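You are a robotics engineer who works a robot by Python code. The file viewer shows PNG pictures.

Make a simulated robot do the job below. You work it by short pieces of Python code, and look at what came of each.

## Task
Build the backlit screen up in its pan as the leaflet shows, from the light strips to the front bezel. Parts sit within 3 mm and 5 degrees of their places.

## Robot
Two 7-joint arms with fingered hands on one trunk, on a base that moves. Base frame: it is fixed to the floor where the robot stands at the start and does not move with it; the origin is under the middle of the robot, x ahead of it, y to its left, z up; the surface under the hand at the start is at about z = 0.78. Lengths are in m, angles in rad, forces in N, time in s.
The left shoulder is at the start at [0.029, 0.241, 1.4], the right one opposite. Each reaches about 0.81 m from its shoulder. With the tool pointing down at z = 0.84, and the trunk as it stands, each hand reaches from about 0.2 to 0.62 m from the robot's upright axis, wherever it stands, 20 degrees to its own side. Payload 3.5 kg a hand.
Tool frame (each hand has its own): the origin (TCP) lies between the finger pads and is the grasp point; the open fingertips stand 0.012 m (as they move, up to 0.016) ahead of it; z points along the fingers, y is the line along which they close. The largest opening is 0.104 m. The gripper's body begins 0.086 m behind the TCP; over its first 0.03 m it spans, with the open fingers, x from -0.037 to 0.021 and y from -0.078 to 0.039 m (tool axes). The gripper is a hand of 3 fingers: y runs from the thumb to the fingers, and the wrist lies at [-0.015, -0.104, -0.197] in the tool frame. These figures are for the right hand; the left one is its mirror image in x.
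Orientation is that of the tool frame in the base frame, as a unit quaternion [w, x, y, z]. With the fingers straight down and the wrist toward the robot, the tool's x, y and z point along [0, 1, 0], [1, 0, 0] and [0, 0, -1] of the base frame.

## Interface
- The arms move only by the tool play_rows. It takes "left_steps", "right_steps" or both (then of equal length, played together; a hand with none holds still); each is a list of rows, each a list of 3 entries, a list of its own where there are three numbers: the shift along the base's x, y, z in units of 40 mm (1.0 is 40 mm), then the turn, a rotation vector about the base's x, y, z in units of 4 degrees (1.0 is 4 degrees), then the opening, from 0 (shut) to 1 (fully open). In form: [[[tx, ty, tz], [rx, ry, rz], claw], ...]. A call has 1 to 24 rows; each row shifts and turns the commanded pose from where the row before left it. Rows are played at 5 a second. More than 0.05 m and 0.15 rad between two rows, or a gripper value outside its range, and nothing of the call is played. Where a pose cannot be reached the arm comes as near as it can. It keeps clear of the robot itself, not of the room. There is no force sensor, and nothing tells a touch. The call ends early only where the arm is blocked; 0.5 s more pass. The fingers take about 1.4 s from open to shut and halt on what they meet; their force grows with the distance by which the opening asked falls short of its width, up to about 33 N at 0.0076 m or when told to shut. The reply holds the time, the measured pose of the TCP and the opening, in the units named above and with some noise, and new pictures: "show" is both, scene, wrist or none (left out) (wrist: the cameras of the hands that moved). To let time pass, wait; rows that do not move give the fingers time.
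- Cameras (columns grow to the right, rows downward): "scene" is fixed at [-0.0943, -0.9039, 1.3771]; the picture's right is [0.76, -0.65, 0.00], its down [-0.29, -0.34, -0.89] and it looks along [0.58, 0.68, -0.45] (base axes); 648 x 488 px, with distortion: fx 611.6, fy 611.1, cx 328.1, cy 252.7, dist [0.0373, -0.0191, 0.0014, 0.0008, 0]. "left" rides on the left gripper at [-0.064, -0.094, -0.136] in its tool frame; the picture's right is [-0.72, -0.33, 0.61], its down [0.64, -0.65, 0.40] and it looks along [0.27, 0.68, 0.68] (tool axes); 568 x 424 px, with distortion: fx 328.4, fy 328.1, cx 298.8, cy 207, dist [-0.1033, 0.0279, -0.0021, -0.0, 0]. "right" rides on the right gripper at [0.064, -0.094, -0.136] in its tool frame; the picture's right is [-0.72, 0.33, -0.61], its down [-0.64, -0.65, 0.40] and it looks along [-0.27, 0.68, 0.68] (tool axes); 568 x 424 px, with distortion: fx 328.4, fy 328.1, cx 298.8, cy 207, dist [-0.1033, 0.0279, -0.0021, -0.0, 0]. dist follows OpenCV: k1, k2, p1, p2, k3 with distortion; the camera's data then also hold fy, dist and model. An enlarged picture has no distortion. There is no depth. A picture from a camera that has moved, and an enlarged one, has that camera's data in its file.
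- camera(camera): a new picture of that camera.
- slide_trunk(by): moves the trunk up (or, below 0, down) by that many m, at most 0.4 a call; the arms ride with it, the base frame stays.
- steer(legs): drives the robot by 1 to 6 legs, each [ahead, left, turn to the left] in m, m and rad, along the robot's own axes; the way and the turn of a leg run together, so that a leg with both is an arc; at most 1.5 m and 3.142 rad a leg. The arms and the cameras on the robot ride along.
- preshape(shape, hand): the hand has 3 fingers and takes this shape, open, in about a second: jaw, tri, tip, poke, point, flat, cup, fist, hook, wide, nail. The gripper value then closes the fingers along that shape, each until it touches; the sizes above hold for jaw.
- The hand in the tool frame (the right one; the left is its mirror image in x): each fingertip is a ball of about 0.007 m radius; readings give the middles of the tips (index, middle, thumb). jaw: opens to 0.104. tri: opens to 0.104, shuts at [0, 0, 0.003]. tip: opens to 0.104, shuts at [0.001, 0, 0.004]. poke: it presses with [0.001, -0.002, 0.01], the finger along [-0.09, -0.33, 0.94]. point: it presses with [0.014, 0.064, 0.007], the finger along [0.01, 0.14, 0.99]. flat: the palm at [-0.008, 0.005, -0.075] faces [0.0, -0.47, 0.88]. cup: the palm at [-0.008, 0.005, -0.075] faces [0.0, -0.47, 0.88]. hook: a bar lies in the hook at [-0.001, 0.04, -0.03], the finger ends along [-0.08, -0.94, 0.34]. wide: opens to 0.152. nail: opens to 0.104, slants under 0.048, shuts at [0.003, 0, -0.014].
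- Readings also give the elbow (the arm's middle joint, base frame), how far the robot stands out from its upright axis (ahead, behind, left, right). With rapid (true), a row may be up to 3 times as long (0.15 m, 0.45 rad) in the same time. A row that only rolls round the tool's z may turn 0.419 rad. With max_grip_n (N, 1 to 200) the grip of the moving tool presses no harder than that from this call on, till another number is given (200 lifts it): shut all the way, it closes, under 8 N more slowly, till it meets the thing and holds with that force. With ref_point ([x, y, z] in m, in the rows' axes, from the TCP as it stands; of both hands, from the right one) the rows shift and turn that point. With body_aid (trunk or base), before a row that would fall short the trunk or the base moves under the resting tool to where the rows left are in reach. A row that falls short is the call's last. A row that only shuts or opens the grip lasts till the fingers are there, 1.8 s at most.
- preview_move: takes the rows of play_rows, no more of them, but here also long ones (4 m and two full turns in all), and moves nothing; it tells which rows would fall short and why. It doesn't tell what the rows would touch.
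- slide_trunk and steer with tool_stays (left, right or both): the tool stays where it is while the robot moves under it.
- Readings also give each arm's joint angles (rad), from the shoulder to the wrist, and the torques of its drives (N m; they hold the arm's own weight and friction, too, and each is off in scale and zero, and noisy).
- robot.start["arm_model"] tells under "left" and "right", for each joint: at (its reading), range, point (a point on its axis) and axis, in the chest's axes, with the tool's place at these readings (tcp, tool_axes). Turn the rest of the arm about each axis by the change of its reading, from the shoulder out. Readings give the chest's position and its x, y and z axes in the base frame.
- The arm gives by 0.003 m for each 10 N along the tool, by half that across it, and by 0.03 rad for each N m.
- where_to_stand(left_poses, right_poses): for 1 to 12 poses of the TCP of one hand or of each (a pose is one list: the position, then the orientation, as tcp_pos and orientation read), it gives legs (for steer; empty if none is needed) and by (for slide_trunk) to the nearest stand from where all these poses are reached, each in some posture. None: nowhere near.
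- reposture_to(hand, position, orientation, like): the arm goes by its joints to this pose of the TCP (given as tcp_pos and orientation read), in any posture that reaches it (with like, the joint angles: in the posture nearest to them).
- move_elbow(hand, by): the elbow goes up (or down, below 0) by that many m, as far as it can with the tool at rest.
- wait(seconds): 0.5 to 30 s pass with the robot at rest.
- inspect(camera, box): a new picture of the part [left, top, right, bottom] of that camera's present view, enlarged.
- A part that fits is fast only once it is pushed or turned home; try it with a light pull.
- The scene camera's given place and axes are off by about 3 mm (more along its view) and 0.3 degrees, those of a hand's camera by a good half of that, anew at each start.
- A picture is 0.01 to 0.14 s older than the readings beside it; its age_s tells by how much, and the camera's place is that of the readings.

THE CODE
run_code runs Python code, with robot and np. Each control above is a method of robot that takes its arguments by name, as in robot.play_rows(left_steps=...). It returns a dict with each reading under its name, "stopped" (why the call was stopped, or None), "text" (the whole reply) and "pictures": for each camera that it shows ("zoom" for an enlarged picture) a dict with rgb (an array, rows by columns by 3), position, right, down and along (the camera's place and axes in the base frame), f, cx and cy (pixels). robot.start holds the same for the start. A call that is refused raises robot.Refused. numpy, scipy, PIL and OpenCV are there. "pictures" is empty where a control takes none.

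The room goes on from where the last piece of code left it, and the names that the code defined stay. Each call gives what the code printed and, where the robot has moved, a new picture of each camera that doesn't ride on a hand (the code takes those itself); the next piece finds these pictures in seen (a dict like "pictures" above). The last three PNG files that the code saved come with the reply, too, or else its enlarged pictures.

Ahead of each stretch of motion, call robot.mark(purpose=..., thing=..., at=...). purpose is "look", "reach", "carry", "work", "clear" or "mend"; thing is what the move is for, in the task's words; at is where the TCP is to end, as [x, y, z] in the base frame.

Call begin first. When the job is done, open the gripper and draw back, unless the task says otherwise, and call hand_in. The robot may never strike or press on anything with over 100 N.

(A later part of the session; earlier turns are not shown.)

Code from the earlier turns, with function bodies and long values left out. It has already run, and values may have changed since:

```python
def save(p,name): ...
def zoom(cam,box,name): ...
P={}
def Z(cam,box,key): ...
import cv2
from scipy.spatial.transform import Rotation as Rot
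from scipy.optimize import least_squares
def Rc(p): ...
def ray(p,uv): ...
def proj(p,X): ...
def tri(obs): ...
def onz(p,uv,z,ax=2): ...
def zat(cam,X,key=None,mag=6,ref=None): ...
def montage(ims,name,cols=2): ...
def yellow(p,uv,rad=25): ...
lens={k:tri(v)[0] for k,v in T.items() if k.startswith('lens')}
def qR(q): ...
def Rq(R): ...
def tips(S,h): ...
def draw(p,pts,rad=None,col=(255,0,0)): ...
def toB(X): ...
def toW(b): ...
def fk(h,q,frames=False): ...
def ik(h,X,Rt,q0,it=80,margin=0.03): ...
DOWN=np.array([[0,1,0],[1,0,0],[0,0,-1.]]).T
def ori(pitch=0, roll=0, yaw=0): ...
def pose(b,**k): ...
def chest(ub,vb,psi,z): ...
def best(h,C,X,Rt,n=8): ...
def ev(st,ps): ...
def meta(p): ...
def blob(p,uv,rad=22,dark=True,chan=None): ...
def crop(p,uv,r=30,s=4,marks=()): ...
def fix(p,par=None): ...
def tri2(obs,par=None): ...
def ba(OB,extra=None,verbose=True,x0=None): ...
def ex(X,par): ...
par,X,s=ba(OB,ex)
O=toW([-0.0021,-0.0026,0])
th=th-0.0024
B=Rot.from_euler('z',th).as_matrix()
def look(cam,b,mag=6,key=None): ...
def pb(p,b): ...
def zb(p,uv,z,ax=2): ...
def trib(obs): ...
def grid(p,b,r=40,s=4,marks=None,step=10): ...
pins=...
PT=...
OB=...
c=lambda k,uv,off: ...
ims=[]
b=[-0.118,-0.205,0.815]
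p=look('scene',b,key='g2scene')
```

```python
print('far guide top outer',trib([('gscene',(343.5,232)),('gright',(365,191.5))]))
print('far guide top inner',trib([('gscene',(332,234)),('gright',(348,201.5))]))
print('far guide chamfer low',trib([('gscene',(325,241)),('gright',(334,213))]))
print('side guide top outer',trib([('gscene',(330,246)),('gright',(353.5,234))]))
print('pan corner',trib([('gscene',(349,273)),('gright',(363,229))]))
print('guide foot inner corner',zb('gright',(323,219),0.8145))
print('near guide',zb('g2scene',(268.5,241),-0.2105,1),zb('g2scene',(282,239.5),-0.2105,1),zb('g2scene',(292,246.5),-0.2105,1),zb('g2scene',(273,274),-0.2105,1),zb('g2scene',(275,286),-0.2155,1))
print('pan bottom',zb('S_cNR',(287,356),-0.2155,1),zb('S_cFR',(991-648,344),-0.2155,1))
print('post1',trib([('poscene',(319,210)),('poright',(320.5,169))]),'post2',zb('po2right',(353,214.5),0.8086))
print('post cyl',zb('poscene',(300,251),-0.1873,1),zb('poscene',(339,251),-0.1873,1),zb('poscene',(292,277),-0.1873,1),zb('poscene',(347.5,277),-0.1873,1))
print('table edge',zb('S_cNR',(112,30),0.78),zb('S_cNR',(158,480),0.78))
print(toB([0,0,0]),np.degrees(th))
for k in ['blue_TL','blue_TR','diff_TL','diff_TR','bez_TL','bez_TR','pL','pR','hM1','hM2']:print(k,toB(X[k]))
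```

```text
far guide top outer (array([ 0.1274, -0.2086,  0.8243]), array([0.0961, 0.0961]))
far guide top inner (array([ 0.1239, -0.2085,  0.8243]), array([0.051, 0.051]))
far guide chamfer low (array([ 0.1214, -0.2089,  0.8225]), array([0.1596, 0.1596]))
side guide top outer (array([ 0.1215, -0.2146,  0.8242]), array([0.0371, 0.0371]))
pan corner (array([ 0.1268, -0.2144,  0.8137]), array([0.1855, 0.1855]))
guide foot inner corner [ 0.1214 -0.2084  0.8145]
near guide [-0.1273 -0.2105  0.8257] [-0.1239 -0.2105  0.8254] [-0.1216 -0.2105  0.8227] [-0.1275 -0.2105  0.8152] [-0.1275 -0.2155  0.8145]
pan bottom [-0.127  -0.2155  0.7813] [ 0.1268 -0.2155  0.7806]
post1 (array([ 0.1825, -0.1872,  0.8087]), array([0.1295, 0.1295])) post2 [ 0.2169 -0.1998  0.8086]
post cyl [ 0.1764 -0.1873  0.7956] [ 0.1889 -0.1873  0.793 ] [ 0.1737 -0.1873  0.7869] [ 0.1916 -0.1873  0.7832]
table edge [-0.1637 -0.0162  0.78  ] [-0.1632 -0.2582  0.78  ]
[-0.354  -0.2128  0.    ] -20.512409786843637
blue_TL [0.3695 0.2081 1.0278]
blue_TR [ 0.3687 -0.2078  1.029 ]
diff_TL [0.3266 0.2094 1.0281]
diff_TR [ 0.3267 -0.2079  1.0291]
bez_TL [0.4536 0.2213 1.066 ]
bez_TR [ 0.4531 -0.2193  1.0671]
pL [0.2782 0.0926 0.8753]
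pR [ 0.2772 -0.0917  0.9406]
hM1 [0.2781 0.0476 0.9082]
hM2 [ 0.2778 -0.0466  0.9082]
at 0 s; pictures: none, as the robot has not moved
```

```python
ST={'r':robot.start}
def upd(r):
    ST['r']=r
    if r.get('stopped'):print('STOPPED',r['stopped'])
    return r
def tcp(h='left'):
    r=ST['r'];return toB(r[h+'_tcp_pos']),B.T@qR(r[h+'_orientation'])
def oriB(**k):return B.T@ori(**k)
def rep(h='left'):
    r=ST['r'];x,R=tcp(h)
    print('t',r['time'],h,'tcpB',x,'rot(deg)',np.degrees(Rot.from_matrix(R@DOWN.T).as_rotvec()).round(2),'w',r[h+'_grip_width'],'q',r[h+'_joint angles'])
d=toW([-0.35,-0.30,0])-np.array([0.003,0,0]);print(d)
robot.mark(purpose='reach',thing='light strips',at=[float(a) for a in toW([0.161,-0.0395,0.86])])
r=upd(robot.steer(legs=[[float(d[0]),float(d[1]),0.0],[0,0,float(np.radians(-28)+th)]]))
print(r['text'])
if not r['stopped']:
    r=upd(robot.slide_trunk(by=-0.07));print(r['text']);rep();rep('right')
```

```text
[-0.0298 -0.083   0.    ]
time: 3.4
left_tcp_pos: [0.3453, -0.2486, 1.138]
left_orientation: [0.0, 0.936, 0.352, 0.0]
left_grip_width: 0.1036
left_shape: jaw
left_fingertips: [[-0.0059, 0.0584, 0.0031], [0.0108, 0.0589, 0.0039], [-0.0003, -0.0596, 0.0017]]
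left_joint angles: [0.255, 0.168, -0.321, 2.443, 0.019, -1.997, 0.368]
left_joint torques: [6.34, -0.27, 1.42, 3.17, -0.18, 0.58, 0.07]
left_elbow: [0.2639, 0.0095, 1.1125]
right_tcp_pos: [0.0938, -0.539, 1.0753]
right_orientation: [0.0, 0.936, 0.353, 0.0]
right_grip_width: 0.1034
right_shape: jaw
right_fingertips: [[0.0061, 0.0577, 0.0034], [-0.0102, 0.059, 0.0044], [0.0003, -0.0595, 0.0024]]
right_joint angles: [0.175, 0.169, -0.169, 2.187, 0.066, -1.669, 0.237]
right_joint torques: [8.0, 0.85, 0.77, 4.73, -0.13, 0.44, 0.03]
right_elbow: [-0.1799, -0.3476, 1.1101]
trunk travel left (down, up): [-0.494, 0.26]
robot x, y, heading: [-0.0292, -0.0834, -0.848]
stands out: [0.5, 0.24, 0.344, 0.343]
chest position: [-0.0234, -0.0901, 1.4006]
chest axes: [[0.6601, -0.7508, -0.0242], [0.751, 0.6603, -0.0001], [0.0161, -0.0181, 0.9997]]
time: 4.8
left_tcp_pos: [0.3447, -0.2493, 1.0687]
left_orientation: [0.001, 0.936, 0.352, 0.001]
left_grip_width: 0.1036
left_shape: jaw
left_fingertips: [[-0.0059, 0.0584, 0.0031], [0.0108, 0.0589, 0.0039], [-0.0003, -0.0596, 0.0017]]
left_joint angles: [0.234, 0.084, -0.283, 2.478, -0.058, -2.011, 0.265]
left_joint torques: [5.92, -0.54, 0.43, 2.71, -0.2, 0.61, 0.09]
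left_elbow: [0.2414, -0.007, 1.0404]
right_tcp_pos: [0.0946, -0.5384, 1.0065]
right_orientation: [0.0, 0.936, 0.353, 0.001]
right_grip_width: 0.1034
right_shape: jaw
right_fingertips: [[0.0061, 0.0577, 0.0034], [-0.0102, 0.059, 0.0044], [0.0003, -0.0595, 0.0024]]
right_joint angles: [0.178, 0.176, -0.173, 2.222, 0.066, -1.681, 0.244]
right_joint torques: [6.74, 0.51, 0.77, 4.36, -0.11, 0.62, 0.01]
right_elbow: [-0.176, -0.3517, 1.0361]
trunk travel left (down, up): [-0.424, 0.33]
robot x, y, heading: [-0.0292, -0.0834, -0.848]
stands out: [0.5, 0.24, 0.318, 0.345]
chest position: [-0.0175, -0.0959, 1.3303]
chest axes: [[0.6592, -0.7503, -0.0494], [0.7512, 0.66, -0.0002], [0.0328, -0.037, 0.9988]]
t 4.8 left tcpB [ 0.0562 -0.3255  1.0687] rot(deg) [  0.03  -0.16 -28.27] w 0.1036 q [0.234, 0.084, -0.283, 2.478, -0.058, -2.011, 0.265]
t 4.8 right tcpB [-0.0767 -0.6839  1.0065] rot(deg) [  0.1   -0.07 -28.16] w 0.1034 q [0.178, 0.176, -0.173, 2.222, 0.066, -1.681, 0.244]
at 5 s; pictures: scene
```

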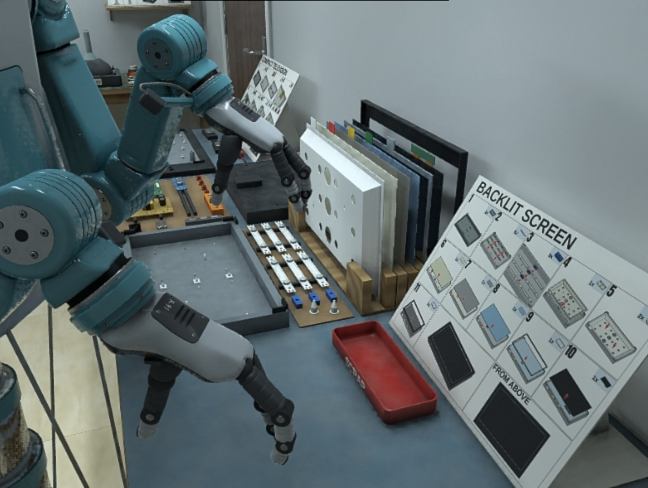

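```python
def pic(cam):
    p=robot.camera(camera=cam)['pictures'][cam];p['cam']=cam;return p
def inview(ref,Xw,m=12):
    q=fix(ref);d=(Xw-q['position']);c=Rc(q)@d
    if c[2]<=0 or np.hypot(c[0],c[1])/c[2]>1.25:return False
    uv=proj(q,Xw);H,W=ref['rgb'].shape[:2];return m<uv[0]<W-m and m<uv[1]<H-m
def addlens(cam,names=None,tag=''):
    ref=pic(cam);out=[]
    for k in (names or lens):
        if not inview(ref,X[k]):continue
        p=zat(cam,X[k],ref=ref);pr=proj(fix(p),X[k]);d=(X[k]-p['position'])@p['along']
        uv=yellow(p,pr,int(0.007*p['f']/d))
        if uv is not None:
            OB.append((k,meta(p),uv,0.0003));out.append((k,((uv-pr)*d/p['f']*1000).round(2)))
    print(cam,out)
addlens('left')
montage([pic('left'),pic('right')],'m1.png')
```

```text
left []
at 5 s; pictures: m1.png
```

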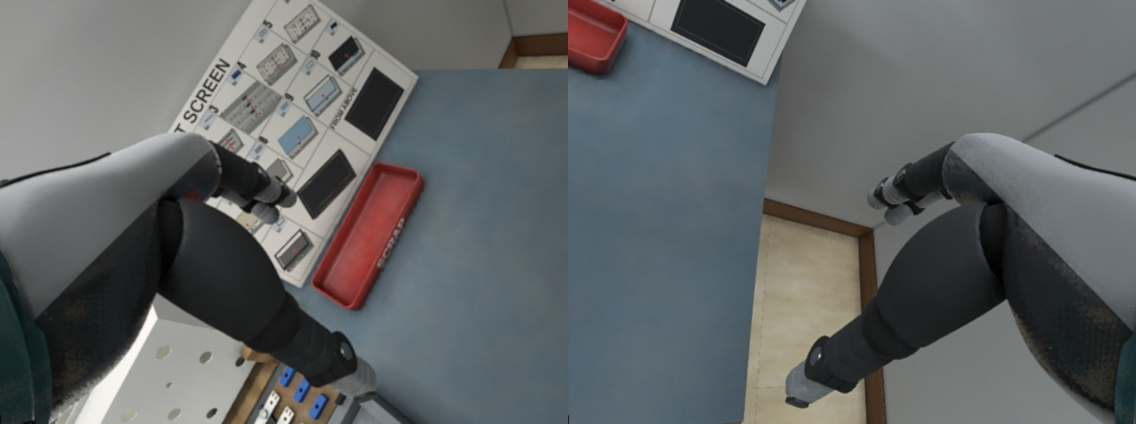

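```python
from scipy.interpolate import PchipInterpolator
from scipy.spatial.transform import Slerp
CMD={h:tcp(h) for h in ['left','right']};GR={'left':1.0,'right':1.0}
def dense(h,wps,rnd=0.03,start=None):
    x0,R0=start or CMD[h];g=GR[h];xs=[np.array(x0,float)];Rs=[R0];gs=[g]
    for w in wps:
        xs.append(np.array(w[0],float));Rs.append(w[1] if len(w)>1 and w[1] is not None else Rs[-1]);gs.append(w[2] if len(w)>2 and w[2] is not None else gs[-1])
    rv=[Rot.from_matrix(R@R0.T).as_rotvec() for R in Rs]
    V=np.c_[np.array(xs),np.array(rv),np.array(gs)]
    L=lambda d:max(np.linalg.norm(d[:3]),0.3*np.linalg.norm(d[3:6]),1e-6)
    pts=[V[0]]
    for i in range(1,len(V)-1):
        a,b=V[i-1]-V[i],V[i+1]-V[i];r=rnd[i-1] if hasattr(rnd,'__len__') else rnd
        fa=min(r/L(a),0.5);fb=min(r/L(b),0.5);A=V[i]+a*fa;Bb=V[i]+b*fb
        pts+=list(np.linspace(pts[-1],A,30)[1:])
        for t in np.linspace(0,1,20)[1:]:pts.append((1-t)**2*A+2*t*(1-t)*V[i]+t*t*Bb)
    pts+=list(np.linspace(pts[-1],V[-1],30)[1:]);return np.array(pts),R0
def plan(h,wps,v=0.04,w=0.11,rnd=0.03,n=None,ease=2.0,start=None):
    pts,R0=dense(h,wps,rnd,start);d=np.diff(pts,axis=0)
    s=np.r_[0,np.cumsum(np.maximum(np.maximum(np.linalg.norm(d[:,:3],axis=1)/v,np.linalg.norm(d[:,3:6],axis=1)/w),1e-9))]
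    n=n or max(1,int(np.ceil(s[-1]+min(ease,2*s[-1]))))
    k=np.arange(n)+0.5;sp=np.minimum(1,np.minimum(k,n-k)/max(ease,1e-6));c=np.r_[0,np.cumsum(sp)];c=c/c[-1]*s[-1]
    Q=np.array([np.interp(c,s,pts[:,j]) for j in range(7)]).T
    return [(q[:3],Rot.from_rotvec(q[3:6]).as_matrix()@R0,q[6]) for q in Q]
def torows(ps):
    rows=[]
    for a,b in zip(ps[:-1],ps[1:]):
        rows.append([[float(t) for t in B@(b[0]-a[0])/0.04],[float(t) for t in np.degrees(B@Rot.from_matrix(b[1]@a[1].T).as_rotvec())/4],float(np.clip(b[2],0,1))])
    return rows
def run(pl,**kw):
    n=len(next(iter(pl.values())))-1
    for i in range(0,n,24):
        r=upd(robot.play_rows(**{h+'_steps':torows(ps[i:i+25]) for h,ps in pl.items()},**kw))
        for h,ps in pl.items():
            e=ps[min(i+24,n)];CMD[h]=(e[0],e[1]);GR[h]=e[2]
        if r['stopped']:
            for h in pl:CMD[h]=tcp(h)
            print(r['text']);break
    for h in pl:
        x,R=tcp(h);print(h,'rows',n,'t',r['time'],'at',x,'err mm',((x-CMD[h][0])*1000).round(2),'deg',np.degrees(Rot.from_matrix(R@CMD[h][1].T).as_rotvec()).round(2),'w',r[h+'_grip_width'],'q',np.round(r[h+'_joint angles'],2))
    return r
def go(wps,h='left',kw={},**k): return run({h:plan(h,wps,**k)},**kw)
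def prev(wps,h='left',**k):
    ps=plan(h,wps,**k)
    if len(ps)>25: ps=plan(h,wps,**{**k,'n':24})
    r=robot.preview_move(**{h+'_steps':torows(ps)});print(len(ps)-1,r['text'])
def grip(g,h='left',n=1,**kw):
    x,R=CMD[h];return run({h:[(x,R,GR[h])]+[(x,R,g)]*n},**kw)
D0=oriB()
prev([([0.161,-0.0395,0.86],D0)])
prev([([0.161,-0.0395,0.86],D0),([0.229,0.1355,0.80],D0),([0.065,0.093,0.78],D0),([-0.065,0.093,0.78],D0),([-0.065,-0.092,0.78],D0)])
prev([([-0.29,-0.72,1.03],oriB(yaw=-50))],'right')
```

```text
12 every row is in reach
left fingertips at the last pose, as now bent (base frame): [[0.596, -0.044, 0.856], [0.603, -0.028, 0.855], [0.488, 0.002, 0.857]]
24 every row is in reach
left fingertips at the last pose, as now bent (base frame): [[0.365, -0.014, 0.776], [0.372, 0.002, 0.775], [0.258, 0.033, 0.778]]
8 right hand would fall short: row 4, 5, 6, 7, 8 (row 4: joint 4 at its end (1 is at the shoulder); short by 0.009 m and 0.017 rad; the last pose is in reach with the trunk moved by 0.1 m; with body_aid the robot looks for a place from which the rows are in reach)
right fingertips at the last pose, as now bent (base frame): [[-0.093, -0.551, 1.025], [-0.108, -0.558, 1.024], [-0.137, -0.443, 1.027]]
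at 5 s; pictures: scene
```

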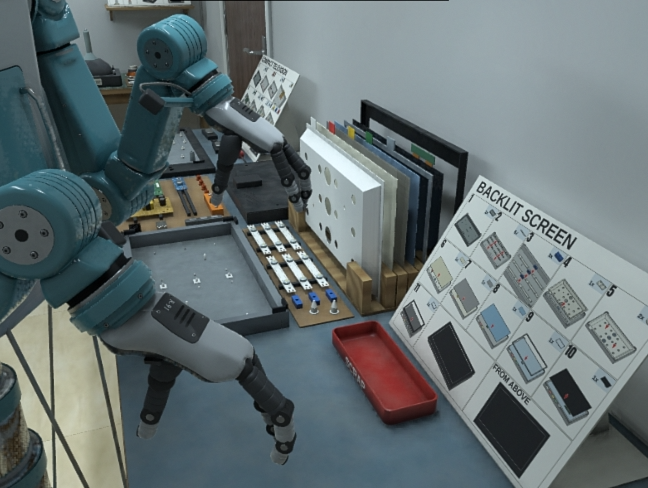

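```python
prev([([-0.27,-0.70,0.92],oriB(yaw=-45))],'right')
robot.mark(purpose='reach',thing='first light strip',at=[float(a) for a in toW([0.161,-0.0395,0.84])])
r=upd(robot.preshape(shape='nail',hand='left'))
pl=plan('left',[([0.161,-0.0395,0.84],D0,0.24)])
pr=plan('right',[([-0.27,-0.70,0.92],oriB(yaw=-45))],n=len(pl)-1)
r=run({'left':pl,'right':pr});print(r['left_fingertips'])
p=look('scene',[0.15,-0.0395,0.86],key='a');montage([p,pic('left')],'m1.png')
```

```text
8 every row is in reach
right fingertips at the last pose, as now bent (base frame): [[-0.062, -0.537, 0.916], [-0.077, -0.545, 0.915], [-0.116, -0.433, 0.917]]
left rows 12 t 8.8 at [ 0.1595 -0.0406  0.8394] err mm [-1.5  -1.07 -0.6 ] deg [-0.12  0.22  0.15] w 0.0264 q [-0.32  0.36  0.38  1.83  0.28 -0.96  0.3 ]
right rows 12 t 8.8 at [-0.2708 -0.7021  0.918 ] err mm [-0.77 -2.09 -2.  ] deg [ 0.12 -0.19  0.22] w 0.1034 q [-0.62  0.25  0.15  2.45  0.04 -1.18  0.42]
[[-0.0027, 0.0191, -0.0143], [0.0099, -0.0037, -0.0472], [-0.0022, -0.0215, -0.0152]]
at 9 s; pictures: scene, m1.png
```

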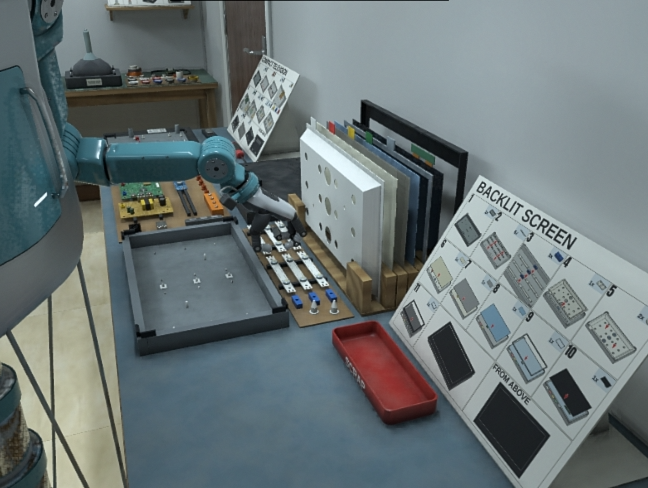

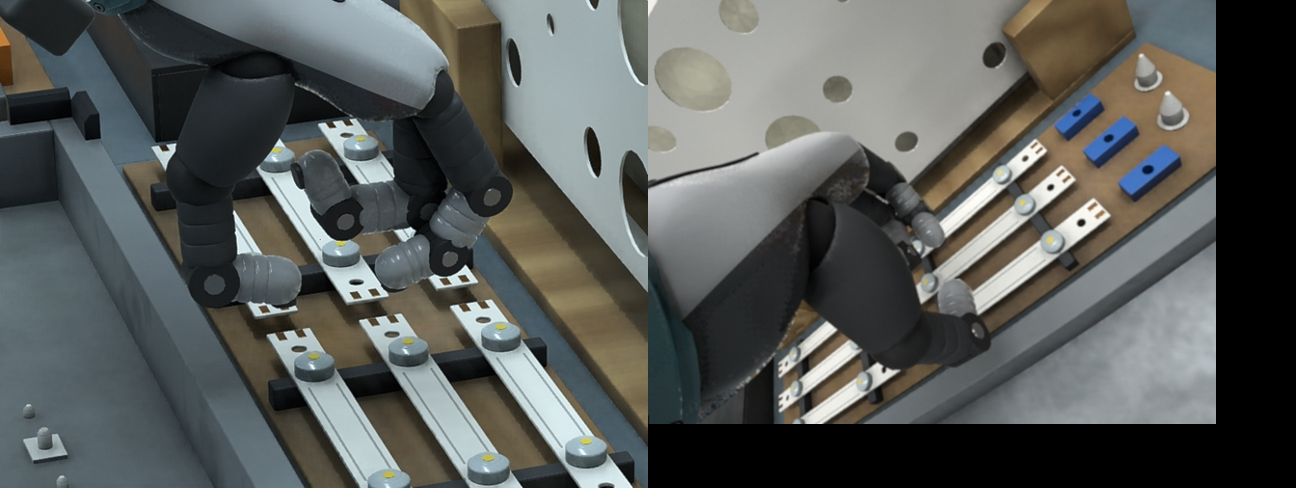

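```python
addlens('left')
par,X,s=ba(OB,ex);MOUNT=par
for k in ['lensA_R','lensD_L','lensF_L','ptmid','ptfarL','ptnearL','diff_TL','diff_TR']:print(k,toB(X[k]))
print('rack post L',trib([('z1',(105,146)),('z2',(42,392))]),trib([('z1',(146,196)),('z2',(101,359+0))]))
ims=[look('scene',[0.26,0.17,0.83],key='a'),look('scene',[0.26,-0.18,0.83],key='b')]
montage(ims,'m1.png')
```

```text
left [('lensA_R', array([ 0.73, -1.03])), ('lensB_R', array([ 0.84, -0.78])), ('lensB_L', array([ 1.41, -1.04])), ('lensC_R', array([ 0.92, -0.57])), ('lensC_L', array([ 2.31, -1.69])), ('lensD_R', array([ 1.88, -1.46])), ('lensE_R', array([1.27, 0.19])), ('lensE_L', array([ 2.26, -1.27])), ('lensF_L', array([ 2.19, -1.06]))]
rms mm 0.25747044373256744 [('lensE_R', 'left', np.float64(1.09)), ('lensC_L', 'left', np.float64(0.9)), ('hTR', 'left', np.float64(0.68)), ('bez_TL', 'scene', np.float64(0.55)), ('yel_TL', 'scene', np.float64(0.55))]
scene [ 1.6846  0.8847 -5.9513  3.6061  2.7804 -2.7425]
left [ 1.0466  1.7981 -1.6789  1.1317  0.7875  1.0458]
right [ 0.9051 -0.477  -0.7365  0.3969 -2.8381  2.0367]
lensA_R [ 0.1614 -0.085   0.7987]
lensD_L [0.1614 0.1816 0.7987]
lensF_L [0.2296 0.1814 0.7987]
ptmid [-0.0006  0.0006  0.79  ]
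ptfarL [0.0646 0.1585 0.7857]
ptnearL [-0.0659  0.159   0.7849]
diff_TL [0.3277 0.2103 1.0273]
diff_TR [ 0.3278 -0.2089  1.0283]
rack post L (array([0.2632, 0.2221, 0.8592]), array([5.3044, 5.3044])) (array([0.2679, 0.1577, 0.854 ]), array([6.8578, 6.8578]))
at 9 s; pictures: m1.png
```

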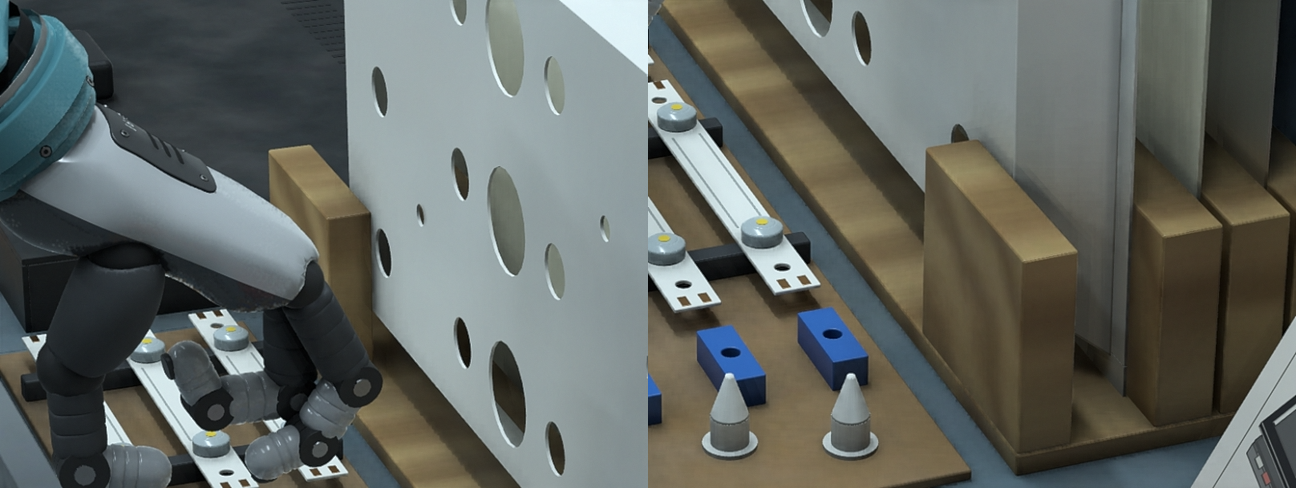

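```python
OB=[o for o in OB if not (o[1]['cam']=='left' and o[1]['position'][2]<1.0 and o[0] in('lensE_R','lensC_L','lensD_R'))]
robot.mark(purpose='reach',thing='first light strip',at=[float(a) for a in toW([0.161,0.004,0.83])])
r=upd(robot.preshape(shape='jaw',hand='left'));GR['left']=1.0
x,R=CMD['left']
r=go([([0.163,0.004,0.84],D0,0.25),([0.163,0.004,0.83],D0,0.25)],v=0.012);print(r['left_fingertips'])
def tipsW(h='left'):return tips(ST['r'],h)
p=look('scene',[0.16,0.004,0.845],key='a');q=look('left',[0.16,0.004,0.83],mag=3,key='b')
montage([draw(fix(p),tipsW(),0.007),draw(fix(q),tipsW(),0.007)],'m1.png')
```

```text
left rows 7 t 11.6 at [0.1623 0.0039 0.8295] err mm [-0.71 -0.08 -0.5 ] deg [-0.28  0.2   0.4 ] w 0.0275 q [-0.36  0.43  0.43  1.73  0.4  -0.87  0.24]
[[-0.0068, 0.0189, 0.0045], [0.0112, 0.0194, 0.0048], [-0.0006, -0.0206, 0.0025]]
at 12 s; pictures: scene, m1.png
```

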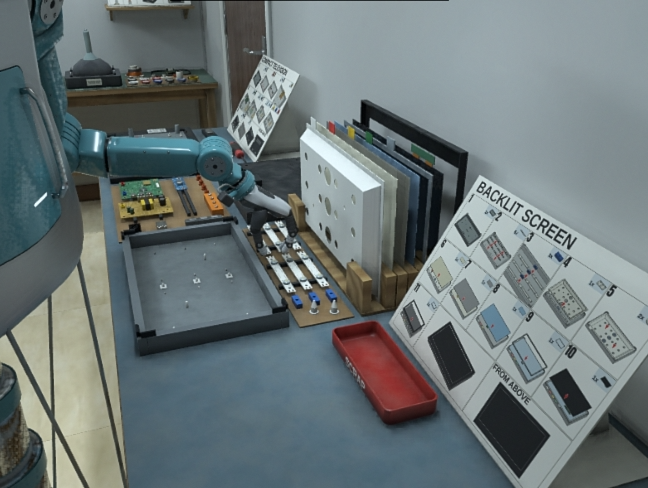

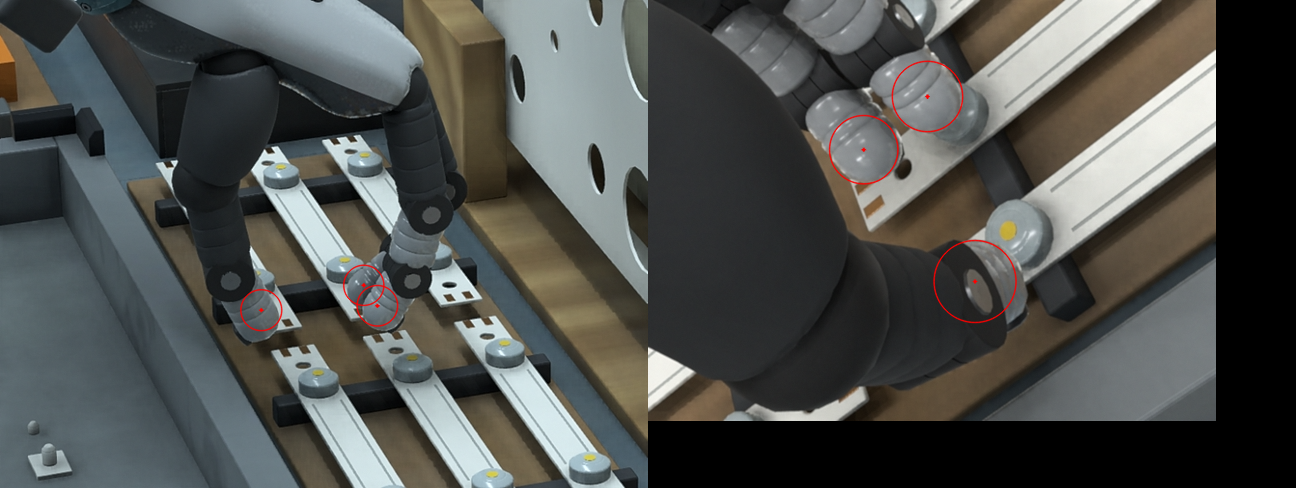

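```python
x,R=tcp()
pa=P['a']
def tl(uv,vv):
    b=zb(pa,uv,vv,1);return (b-x)@R
for n,uv,vv in [('thumb end',(259,342),0.004),('thumb DIP',(231,281),0.0-0.005),('thumb DIP back',(203,281),0.004),('thumb MCP back',(173,180),0.004),('thumb base back',(185,70),0.004),('idx end',(381,330),-0.003),('idx DIP',(412,281),-0.012),('idx PIP',(431,215),-0.018),('idx PIP back',(454,213),-0.012),('knuckle',(420,60),-0.018)]:
    print(n,tl(uv,vv))
print('post R top front-right',trib([('S_strips',(611,281)),('R_s2',(505,290))]),'top front-left',trib([('S_strips',(543,203)),('R_s2',(446,193))]),'back right',trib([('S_strips',(648,274)),('R_s2',(521,278))]))
print('post L',trib([('z1',(146,196)),('R_s1',(302,55))]),trib([('z1',(176,191)),('R_s1',(341,53))]))
addlens('left',['lensA_R','lensB_R','lensC_R','lensA_L'])
p=look('scene',[0.161,-0.0845,0.797],key='c');q=look('left',[0.161,-0.0845,0.797],key='d')
montage([grid(p,[0.161,-0.0845,0.7975],r=40,s=6),grid(q,[0.161,-0.0845,0.7975],r=120,s=2),grid(pa,(261,315),r=40,s=6,marks=[proj(fix(pa),tipsW()[2])]),grid(pa,(375,300),r=40,s=6,marks=list(proj(fix(pa),tipsW()[:2])))],'m1.png')
```

```text
thumb end [ 0.0003 -0.0216  0.015 ]
thumb DIP [-0.0088 -0.0326 -0.014 ]
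thumb DIP back [ 0.0003 -0.0401 -0.0112]
thumb MCP back [ 0.0002 -0.0486 -0.0499]
thumb base back [-0.0001 -0.0426 -0.0887]
idx end [-0.007   0.0199  0.014 ]
idx DIP [-0.0162  0.0288 -0.0074]
idx PIP [-0.0223  0.0342 -0.0339]
idx PIP back [-0.0164  0.0442 -0.0306]
knuckle [-0.0226  0.0315 -0.0907]
post R top front-right (array([ 0.2591, -0.2312,  0.8539]), array([0.7844, 0.7844])) top front-left (array([ 0.2623, -0.1512,  0.8527]), array([1.3182, 1.3182])) back right (array([ 0.2764, -0.2305,  0.8537]), array([0.6688, 0.6688]))
post L (array([0.2611, 0.151 , 0.8516]), array([0.134, 0.134])) (array([0.2795, 0.1537, 0.8514]), array([0.3967, 0.3967]))
left [('lensA_R', array([ 0.36, -0.49])), ('lensB_R', array([ 0.37, -0.55])), ('lensC_R', array([ 0.34, -0.6 ])), ('lensA_L', array([ 0.26, -0.58]))]
at 12 s; pictures: m1.png
```

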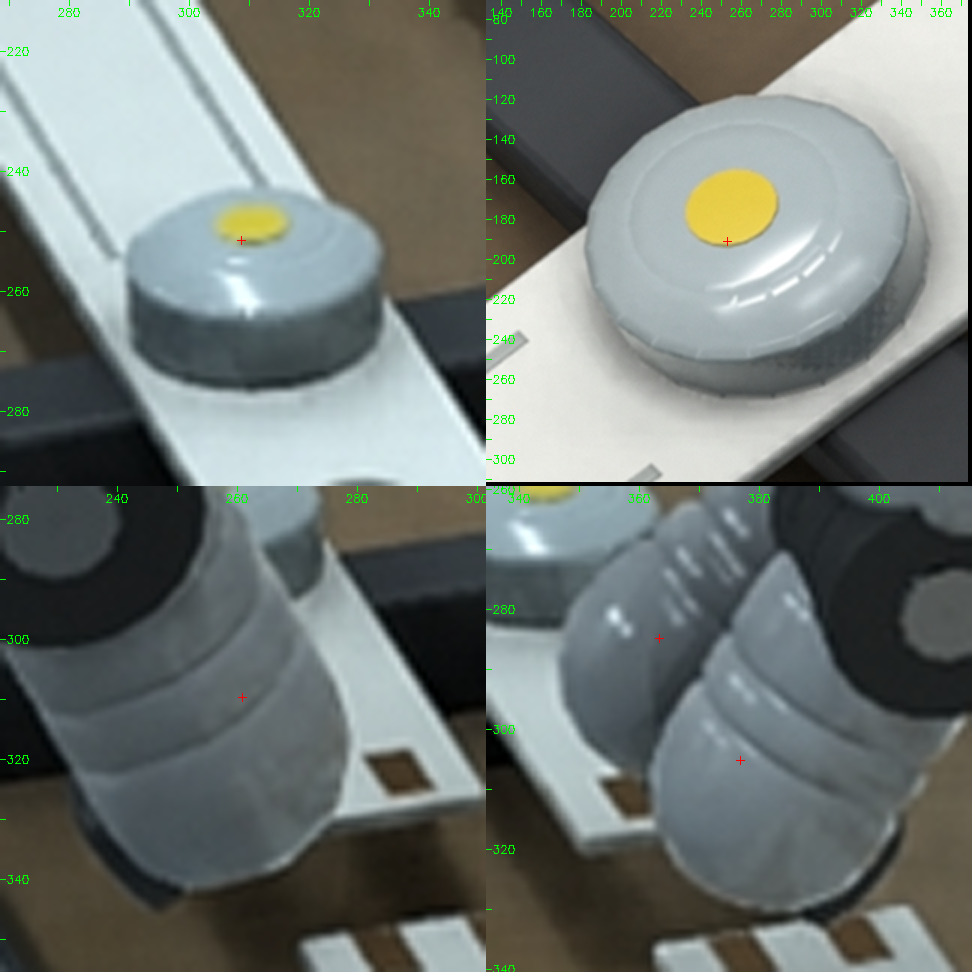

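```python
from scipy.sparse import lil_matrix
KNOWN={}
def ba2(OB,extra=None,verbose=True):
    names=sorted({o[0] for o in OB});names=[n for n in names if n not in KNOWN and sum(o[0]==n for o in OB)>=2]
    allnames=names+list(KNOWN);cams=['scene','left','right']
    X0=[X[n] if n in X else tri2([(o[1],o[2]) for o in OB if o[0]==n])[0] for n in names]
    XK=np.array([KNOWN[k] for k in KNOWN]).reshape(-1,3)
    sig={'scene':[.003,.003,.005,.005,.005,.005],'left':[.0017,.0017,.003,.003,.003,.003],'right':[.0017,.0017,.003,.003,.003,.003]}
    ob=[o for o in OB if o[0] in allnames];idx=np.array([allnames.index(o[0]) for o in ob])
    ci=np.array([cams.index(o[1]['cam']) for o in ob])
    keys=[tuple(np.round(o[1]['position'],4)) if o[1]['cam']!='scene' else None for o in ob]
    views=[None]+sorted({k for k in keys if k});vi=np.array([views.index(k) for k in keys]);nv=len(views)-1
    first=np.array([k is not None and (np.allclose(k,P['left0']['position'],atol=2e-4) or np.allclose(k,P['right0']['position'],atol=2e-4)) for k in keys])
    pos=np.array([o[1]['position'] for o in ob]);RR=np.array([Rc(o[1]) for o in ob])
    dn=np.array([Rc(o[1])@ray(o[1],o[2])[1] for o in ob]);w=np.array([o[3] if len(o)>3 else 0.0003 for o in ob])
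    n0=21+6*nv
    def f(x):
        par=x[:18].reshape(3,6);bs=x[18:21];ve=np.r_[np.zeros((1,6)),x[21:n0].reshape(-1,6)];Xs=np.r_[x[n0:].reshape(-1,3),XK]
        Xo=Xs[idx];Xo=Xo+first[:,None]*np.c_[bs[0]-bs[2]*Xo[:,1],bs[1]+bs[2]*Xo[:,0],0*Xo[:,0]]
        d=Xo-pos-ve[vi,:3];d=d-np.cross(ve[vi,3:],d)
        c=np.einsum('nij,nj->ni',RR,d)-par[ci,:3]
        c=np.einsum('nji,nj->ni',Rot.from_rotvec(par[:,3:]).as_matrix()[ci],c)
        o=[(np.cross(c,dn)/w[:,None]).ravel()]+[par[i]/sig[k] for i,k in enumerate(cams)]+[bs/[.001,.001,.002],(ve[1:]/[.0003,.0003,.0003,.0008,.0008,.0008]).ravel()]
        if extra:o.append(extra(dict(zip(allnames,Xs)),dict(zip(cams,par))))
        return np.concatenate(o)
    s=least_squares(f,np.r_[np.zeros(n0),np.ravel(X0)],loss='soft_l1',f_scale=2,x_scale=1e-3)
    par=dict(zip(cams,s.x[:18].reshape(3,6)));Xn=dict(zip(names,s.x[n0:].reshape(-1,3)))
    r=np.linalg.norm(s.fun[:3*len(ob)].reshape(-1,3),axis=1)*w*1000
    if verbose:
        print('rms mm',np.sqrt((r**2).mean()),[(ob[i][0],ob[i][1]['cam'],float(round(r[i],2))) for i in np.argsort(-r)[:4]],'base',s.x[18:21]*1000)
        for k in cams:print(k,par[k]*1000)
        print('views',(s.x[21:n0].reshape(-1,6)*1000).round(2))
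    return par,Xn,s
def ex2(X,par):
    z=np.array([X[k][2] for k in X if k.startswith('lens')]);d=lambda a,b:np.linalg.norm(X[a]-X[b])
    sc=[d('lens%s_L'%c,'lens%s_R'%c)-0.09 for c in 'ABCDEF']+[d('lensA_R','lensD_L')-0.265,d('lensC_R','lensF_L')-0.265]
    return np.r_[(z-z.mean())/0.0001,np.array(sc)/0.0003]
par,X,s=ba2(OB,ex2);MOUNT=par
for k in ['lensA_R','lensA_L','lensD_L','lensF_L','ptmid','ptfarL','ptnearL','diff_TL','diff_TR']:print(k,toB(X[k]))
for n,uv,vv in [('thumb end',(255,341.5),0.0033),('idx end',(383,330),-0.003)]:print(n,tl(uv,vv))
q=look('left',[0.162,0.012,0.826],mag=6,key='e');q2=look('left',[0.18,0.004,0.826],mag=6,key='f')
montage([draw(fix(q2),tipsW(),0.007),draw(fix(q2),tipsW()+B@[0.002,0,-0.0004],0.007)],'m1.png')
```

```text
rms mm 0.22258261747330654 [('hTR', 'left', 0.75), ('bez_TL', 'scene', 0.63), ('bez_TL', 'left', 0.61), ('yel_TL', 'scene', 0.55)] base [-0.6279  0.8764  0.3924]
scene [ 1.0383  0.0318 -1.9758  3.5019  2.9701 -2.387 ]
left [ 1.4813  0.6344 -1.9099 -0.7033  0.5753  2.1303]
right [ 0.2631 -0.6135 -0.8653  0.1499 -3.1184  1.8439]
views [[ 0.04 -0.08 -0.22 -0.43  0.23  0.1 ]
 [ 0.01  0.01  0.02  0.22  0.09  0.  ]
 [-0.07 -0.08  0.13  0.28 -0.23 -0.36]
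 [ 0.01  0.17  0.06  0.15 -0.07  0.16]]
lensA_R [ 0.161  -0.086   0.8003]
lensA_L [0.161  0.004  0.8003]
lensD_L [0.161  0.1792 0.8003]
lensF_L [0.2289 0.1791 0.8003]
ptmid [-0.0002 -0.0009  0.7918]
ptfarL [0.0647 0.1564 0.7874]
ptnearL [-0.0653  0.1569  0.7866]
diff_TL [0.3266 0.2077 1.0279]
diff_TR [ 0.3266 -0.2094  1.0288]
thumb end [-0.0004 -0.0232  0.0134]
idx end [-0.007   0.0205  0.0133]
at 12 s; pictures: m1.png
```

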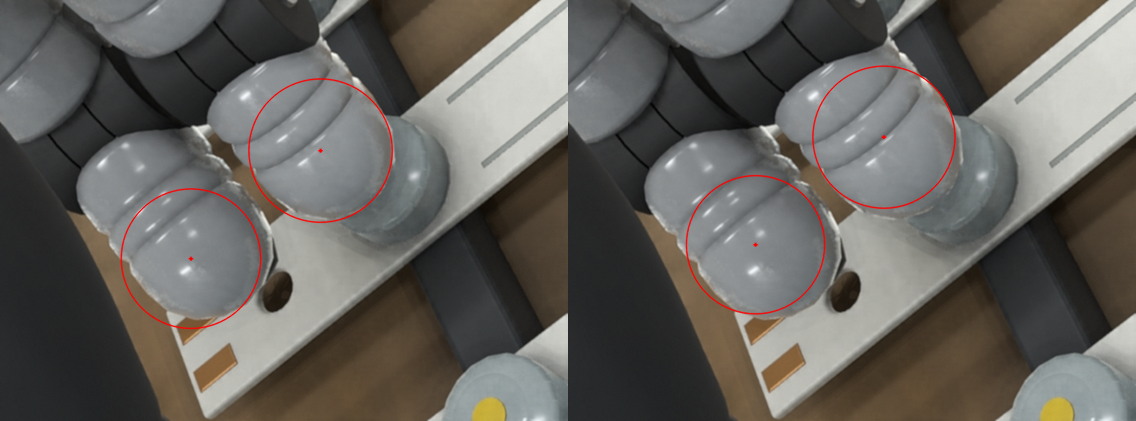

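```python
def reframe(db,dth=0):
    global O,B,th
    W={h:(toW(CMD[h][0]),B@CMD[h][1]) for h in CMD}
    O=toW([db[0],db[1],0]);th+=dth;B=Rot.from_euler('z',th).as_matrix()
    for h in CMD:CMD[h]=(toB(W[h][0]),B.T@W[h][1])
reframe([-0.0001,-0.0008])
LB={k:toB(X[k]) for k in lens};print({k:v.round(4) for k,v in LB.items()})
# finer tool orientation from the hand camera's axes
Ms=[]
for S_,p in [(robot.start,P['left0']),(ST['r'],P['f'])]:
    Ms.append(qR(S_['left_orientation']).T@Rc(p).T);print(Ms[-1].T,(p['position']-S_['left_tcp_pos'])@qR(S_['left_orientation']))
print(ST['r']['left_orientation'],type(ST['r']['left_orientation']))
def err(h='left'):
    x,R=tcp(h);return x-CMD[h][0],R@CMD[h][1].T
def comp(x,R,h='left',rot=True):
    e,E=err(h);return np.array(x)-e,(E.T@R if rot else R)
GL=np.array([0.0022,0.0016,0])
Rg=oriB(yaw=40);xg=LB['lensA_L']-Rg@GL;xg[2]=0.8073
robot.mark(purpose='reach',thing='first light strip',at=[float(a) for a in toW(xg)])
r=go([(xg+[0,0,0.014],Rg,0.19),(xg+[0,0,0.004],Rg,0.19)],rnd=0.008);print(r['left_fingertips'],xg)
p=look('scene',[0.16,0.004,0.815],key='a');q=look('left',[0.16,-0.015,0.80],mag=2.5,key='b')
montage([p,q],'m1.png')
```

```text
{'lensA_R': array([ 0.1611, -0.0852,  0.8003]), 'lensA_L': array([0.1611, 0.0048, 0.8003]), 'lensB_R': array([ 0.1951, -0.0852,  0.8003]), 'lensB_L': array([0.195 , 0.0048, 0.8003]), 'lensC_R': array([ 0.229 , -0.0852,  0.8003]), 'lensC_L': array([0.229 , 0.0048, 0.8003]), 'lensD_R': array([0.1611, 0.09  , 0.8003]), 'lensE_R': array([0.1951, 0.0899, 0.8003]), 'lensE_L': array([0.1951, 0.18  , 0.8003]), 'lensF_R': array([0.2291, 0.0899, 0.8003]), 'lensF_L': array([0.229 , 0.1799, 0.8003]), 'lensD_L': array([0.1611, 0.18  , 0.8003])}
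[[-0.7193 -0.328   0.6125]
 [ 0.641  -0.653   0.4033]
 [ 0.2676  0.6827  0.6798]] [-0.0629 -0.0947 -0.1378]
[[-0.717  -0.3293  0.6143]
 [ 0.6438 -0.6508  0.4025]
 [ 0.2672  0.6841  0.6786]] [-0.0653 -0.0933 -0.1343]
[0.0, 0.82, 0.573, -0.003] <class 'list'>
left rows 9 t 13.9 at [0.1624 0.0013 0.8094] err mm [ 1.11 -0.79 -1.9 ] deg [-0.22  0.06  0.05] w 0.0198 q [-0.18  0.22  0.38  1.69 -0.23 -1.15  0.96]
[[-0.0061, 0.0173, 0.0044], [0.0107, 0.0171, 0.004], [0.0005, -0.0179, 0.0034]] [0.1613 0.0021 0.8073]
at 14 s; pictures: scene, m1.png
```

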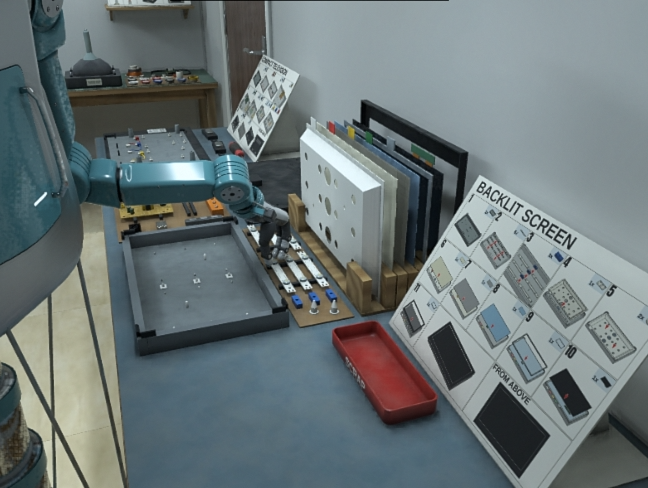

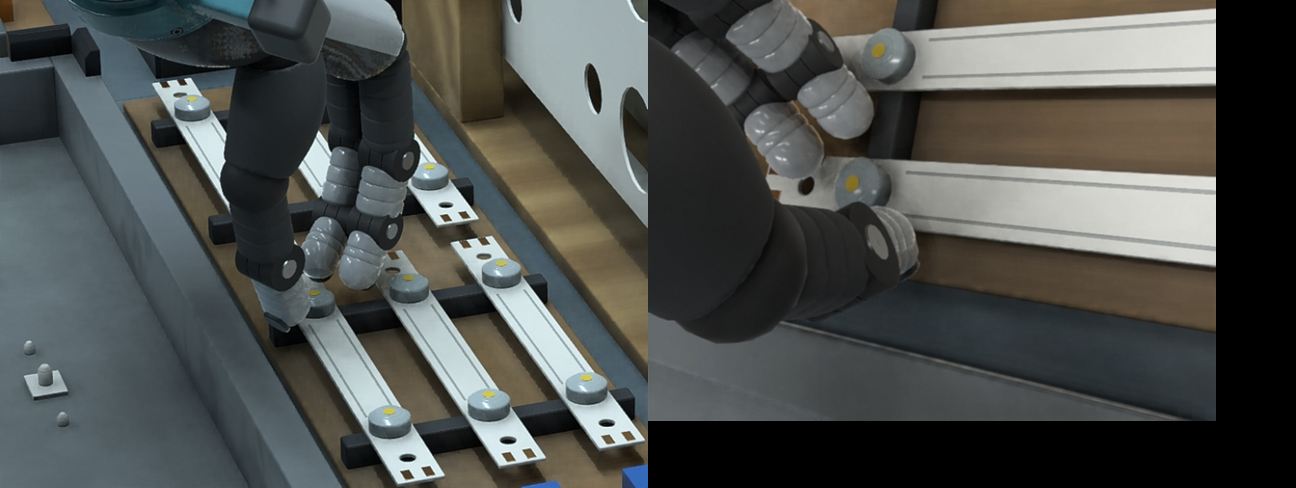

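```python
ML=np.array([[-0.7185,-0.3272,0.6138],[0.6415,-0.6527,0.403],[0.2688,0.6833,0.6788]]);U_,_,V_=np.linalg.svd(ML);ML=U_@V_
CL=np.array([-0.064,-0.094,-0.136])
def toolof(p):
    U_,_,V_=np.linalg.svd(Rc(p).T@ML);R=U_@V_;return toB(p['position']-R@CL),B.T@R
def show(x,R,R0=None):print(x,np.degrees(Rot.from_matrix(R@(DOWN if R0 is None else R0).T).as_rotvec()).round(2))
show(*toolof(P['left0']));print(toB(robot.start['left_tcp_pos']))
show(*toolof(P['f']));print('cmd',np.array([0.163,0.004,0.83])+[0.0001,0.0008,0])
show(*toolof(pic('left')));show(*CMD['left']);show(*tcp())
n0=len(OB);addlens('left',['lensA_R','lensB_R','lensC_R','lensA_L','lensB_L','lensC_L'])
```

```text
[-0.0661  0.0792  1.139 ] [ 0.   -0.03 20.5 ]
[-0.065   0.0786  1.1374]
[0.1633 0.0032 0.8278] [-0.24  0.2   0.23]
cmd [0.1631 0.0048 0.83  ]
[0.1626 0.0001 0.8092] [-0.2   0.07 40.18]
[0.1613 0.0021 0.8113] [-0. -0. 40.]
[0.1624 0.0013 0.8094] [-0.19  0.13 40.05]
left [('lensA_R', array([ 1.47, -0.6 ])), ('lensB_R', array([ 1.32, -0.73])), ('lensC_R', array([ 1.23, -0.81])), ('lensA_L', array([ 1.06, -0.41])), ('lensB_L', array([ 1.07, -0.51])), ('lensC_L', array([ 1.02, -0.57]))]
at 14 s; pictures: 270_zoom.png, 271_zoom.png, 272_zoom.png
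```

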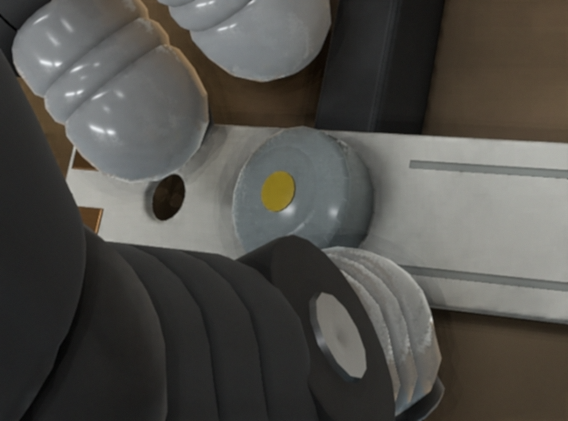

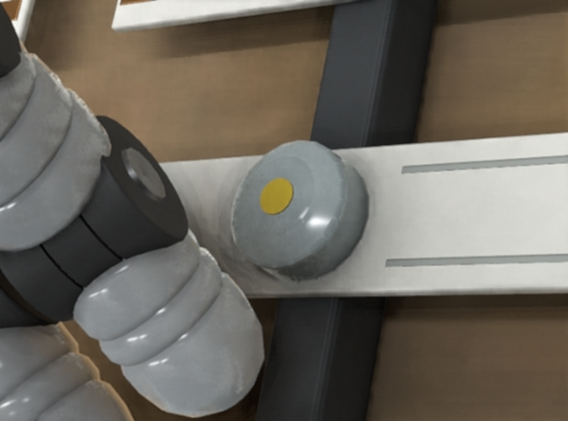

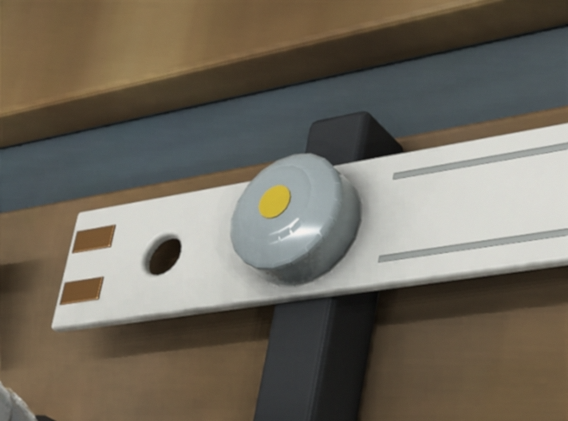

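```python
for i in range(3):
    r=upd(robot.wait(seconds=0.5));p=pic('left');print(r['time'],r['left_fingertips']);show(*tcp());show(*toolof(p))
    z=zat('left',X['lensB_L'],ref=p);uv=yellow(z,proj(fix(z),X['lensB_L']),60);print('   dot',uv,(uv[0]-z['cx'])/z['f'],(uv[1]-z['cy'])/z['f'])
par,Xn,s=ba2(OB,ex2)
for k in ['lensA_R','lensA_L','lensD_L','lensF_L','ptmid','ptfarL','ptnearL','diff_TL','diff_TR']:print(k,toB(Xn[k]))
```

```text
14.4 [[-0.0061, 0.0173, 0.0044], [0.0107, 0.0171, 0.004], [0.0005, -0.0179, 0.0034]]
[0.1622 0.0013 0.8094] [-0.19  0.13 40.05]
[0.1624 0.0002 0.8092] [-0.18  0.08 40.13]
   dot [275.8249 194.1424] 0.07690816991016271 0.0366435467855624
14.9 [[-0.0061, 0.0173, 0.0044], [0.0107, 0.0171, 0.004], [0.0005, -0.0179, 0.0034]]
[0.1622 0.0013 0.8093] [-0.19  0.13 40.05]
[0.1623 0.0001 0.8091] [-0.18  0.1  40.13]
   dot [276.881  194.8082] 0.07703608467097893 0.0362611162790591
15.4 [[-0.0061, 0.0173, 0.0044], [0.0107, 0.0171, 0.004], [0.0005, -0.0179, 0.0034]]
[0.1622 0.0013 0.8094] [-0.19  0.13 40.05]
[0.1624 0.0002 0.8092] [-0.18  0.09 40.13]
   dot [275.8868 194.163 ] 0.07694001101853679 0.03665415738124844
rms mm 0.2206697590222802 [('hTR', 'left', 0.76), ('bez_TL', 'scene', 0.65), ('bez_TL', 'left', 0.63), ('yel_TL', 'scene', 0.55)] base [-0.7035  1.1215  0.4308]
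scene [ 1.6395  0.2457 -1.4393  3.4856  3.764  -2.3777]
left [ 1.0667  0.0336 -0.368   0.1102  1.0763  2.5081]
right [ 0.3127 -1.1714  0.3968  0.0368 -2.4571  2.1792]
views [[ 0.03 -0.1  -0.24 -0.54  0.31  0.13]
 [ 0.03  0.01  0.02  0.21  0.06 -0.03]
 [-0.08 -0.11  0.15  0.25 -0.23 -0.33]
 [ 0.03  0.13  0.06  0.1  -0.09  0.17]
 [-0.01  0.08 -0.    0.13  0.01 -0.13]]
lensA_R [ 0.1628 -0.0851  0.7997]
lensA_L [0.1628 0.0049 0.7997]
lensD_L [0.1629 0.1801 0.7997]
lensF_L [0.2309 0.18   0.7997]
ptmid [0.0016 0.0002 0.7911]
ptfarL [0.0667 0.1575 0.7867]
ptnearL [-0.0634  0.1582  0.7859]
diff_TL [0.3285 0.2086 1.0274]
diff_TR [ 0.3283 -0.2086  1.0283]
at 15 s; pictures: scene, 275_zoom.png, 278_zoom.png, 281_zoom.png
```

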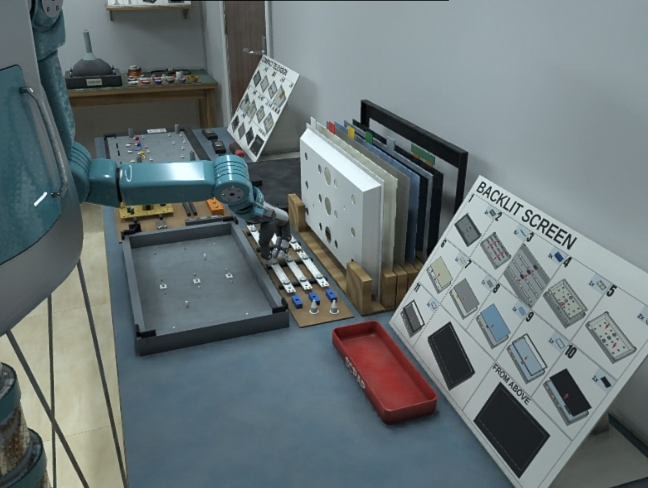

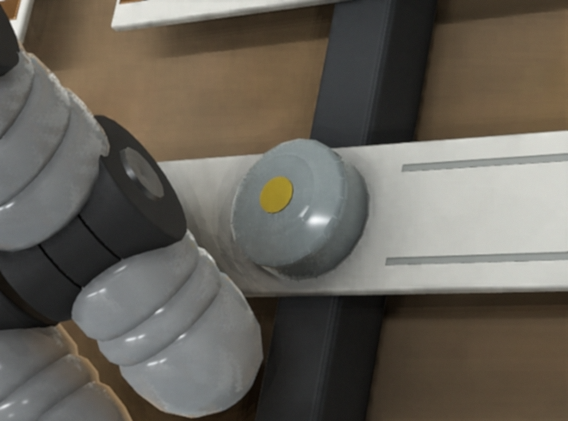

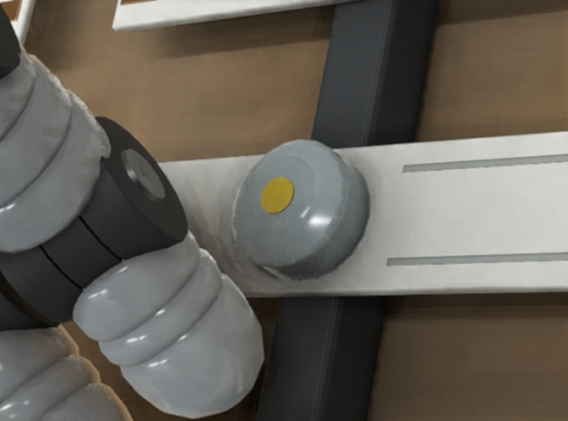

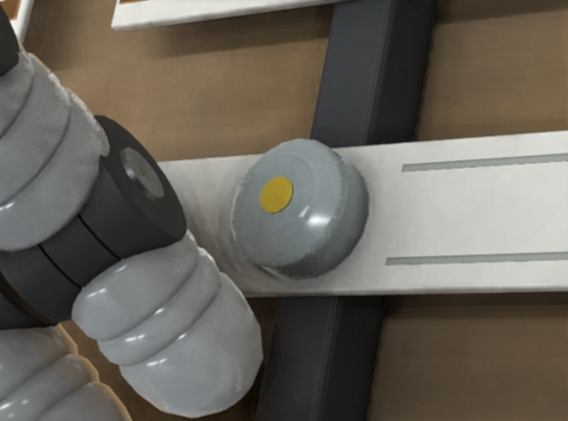

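```python
MOUNT=par;X=Xn;reframe([0.0018,0.0003])
LB={k:toB(X[k]) for k in lens};print({k:v.round(4) for k,v in LB.items()})
def tcp(h='left'):
    if h=='left':return toolof(pic('left'))
    r=ST['r'];return toB(r[h+'_tcp_pos']),B.T@qR(r[h+'_orientation'])
def tipsB(vis=True):
    x,R=tcp();t=np.array(ST['r']['left_fingertips'],float)
    if vis:t=t+[[0,0.002,0.001],[0,0.002,0.001],[0,-0.002,0.002]]
    return x+t@R.T
def drawB(p,pts,rad=None,col=(255,0,0)):return draw(fix(p),toW(pts),rad,col)
x,R=tcp();print(x,err(),'lens in tool',(LB['lensA_L']-x)@R)
t=tipsB()
p=look('scene',t.mean(0),key='a');q=look('left',t.mean(0),mag=4,key='b')
p2=dict(p);p2['rgb']=drawB(p,t,0.007)
montage([grid(p2,t.mean(0),r=80,s=4,marks=[]),drawB(q,t,0.007)],'m1.png')
```

```text
{'lensA_R': array([ 0.161 , -0.0854,  0.7997]), 'lensA_L': array([0.161 , 0.0046, 0.7997]), 'lensB_R': array([ 0.195 , -0.0854,  0.7997]), 'lensB_L': array([0.195 , 0.0046, 0.7997]), 'lensC_R': array([ 0.229 , -0.0854,  0.7997]), 'lensC_L': array([0.2289, 0.0046, 0.7997]), 'lensD_R': array([0.1611, 0.0899, 0.7997]), 'lensE_R': array([0.1951, 0.0898, 0.7997]), 'lensE_L': array([0.1951, 0.1798, 0.7997]), 'lensF_R': array([0.2291, 0.0897, 0.7997]), 'lensF_L': array([0.2291, 0.1797, 0.7997]), 'lensD_L': array([0.1611, 0.1798, 0.7997])}
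[ 0.1606 -0.0001  0.8092] (array([ 0.0012, -0.0019, -0.0021]), array([[ 1.    , -0.0022,  0.0004],
       [ 0.0022,  1.    ,  0.0034],
       [-0.0004, -0.0034,  1.    ]])) lens in tool [0.0034 0.0034 0.0095]
at 15 s; pictures: m1.png
```

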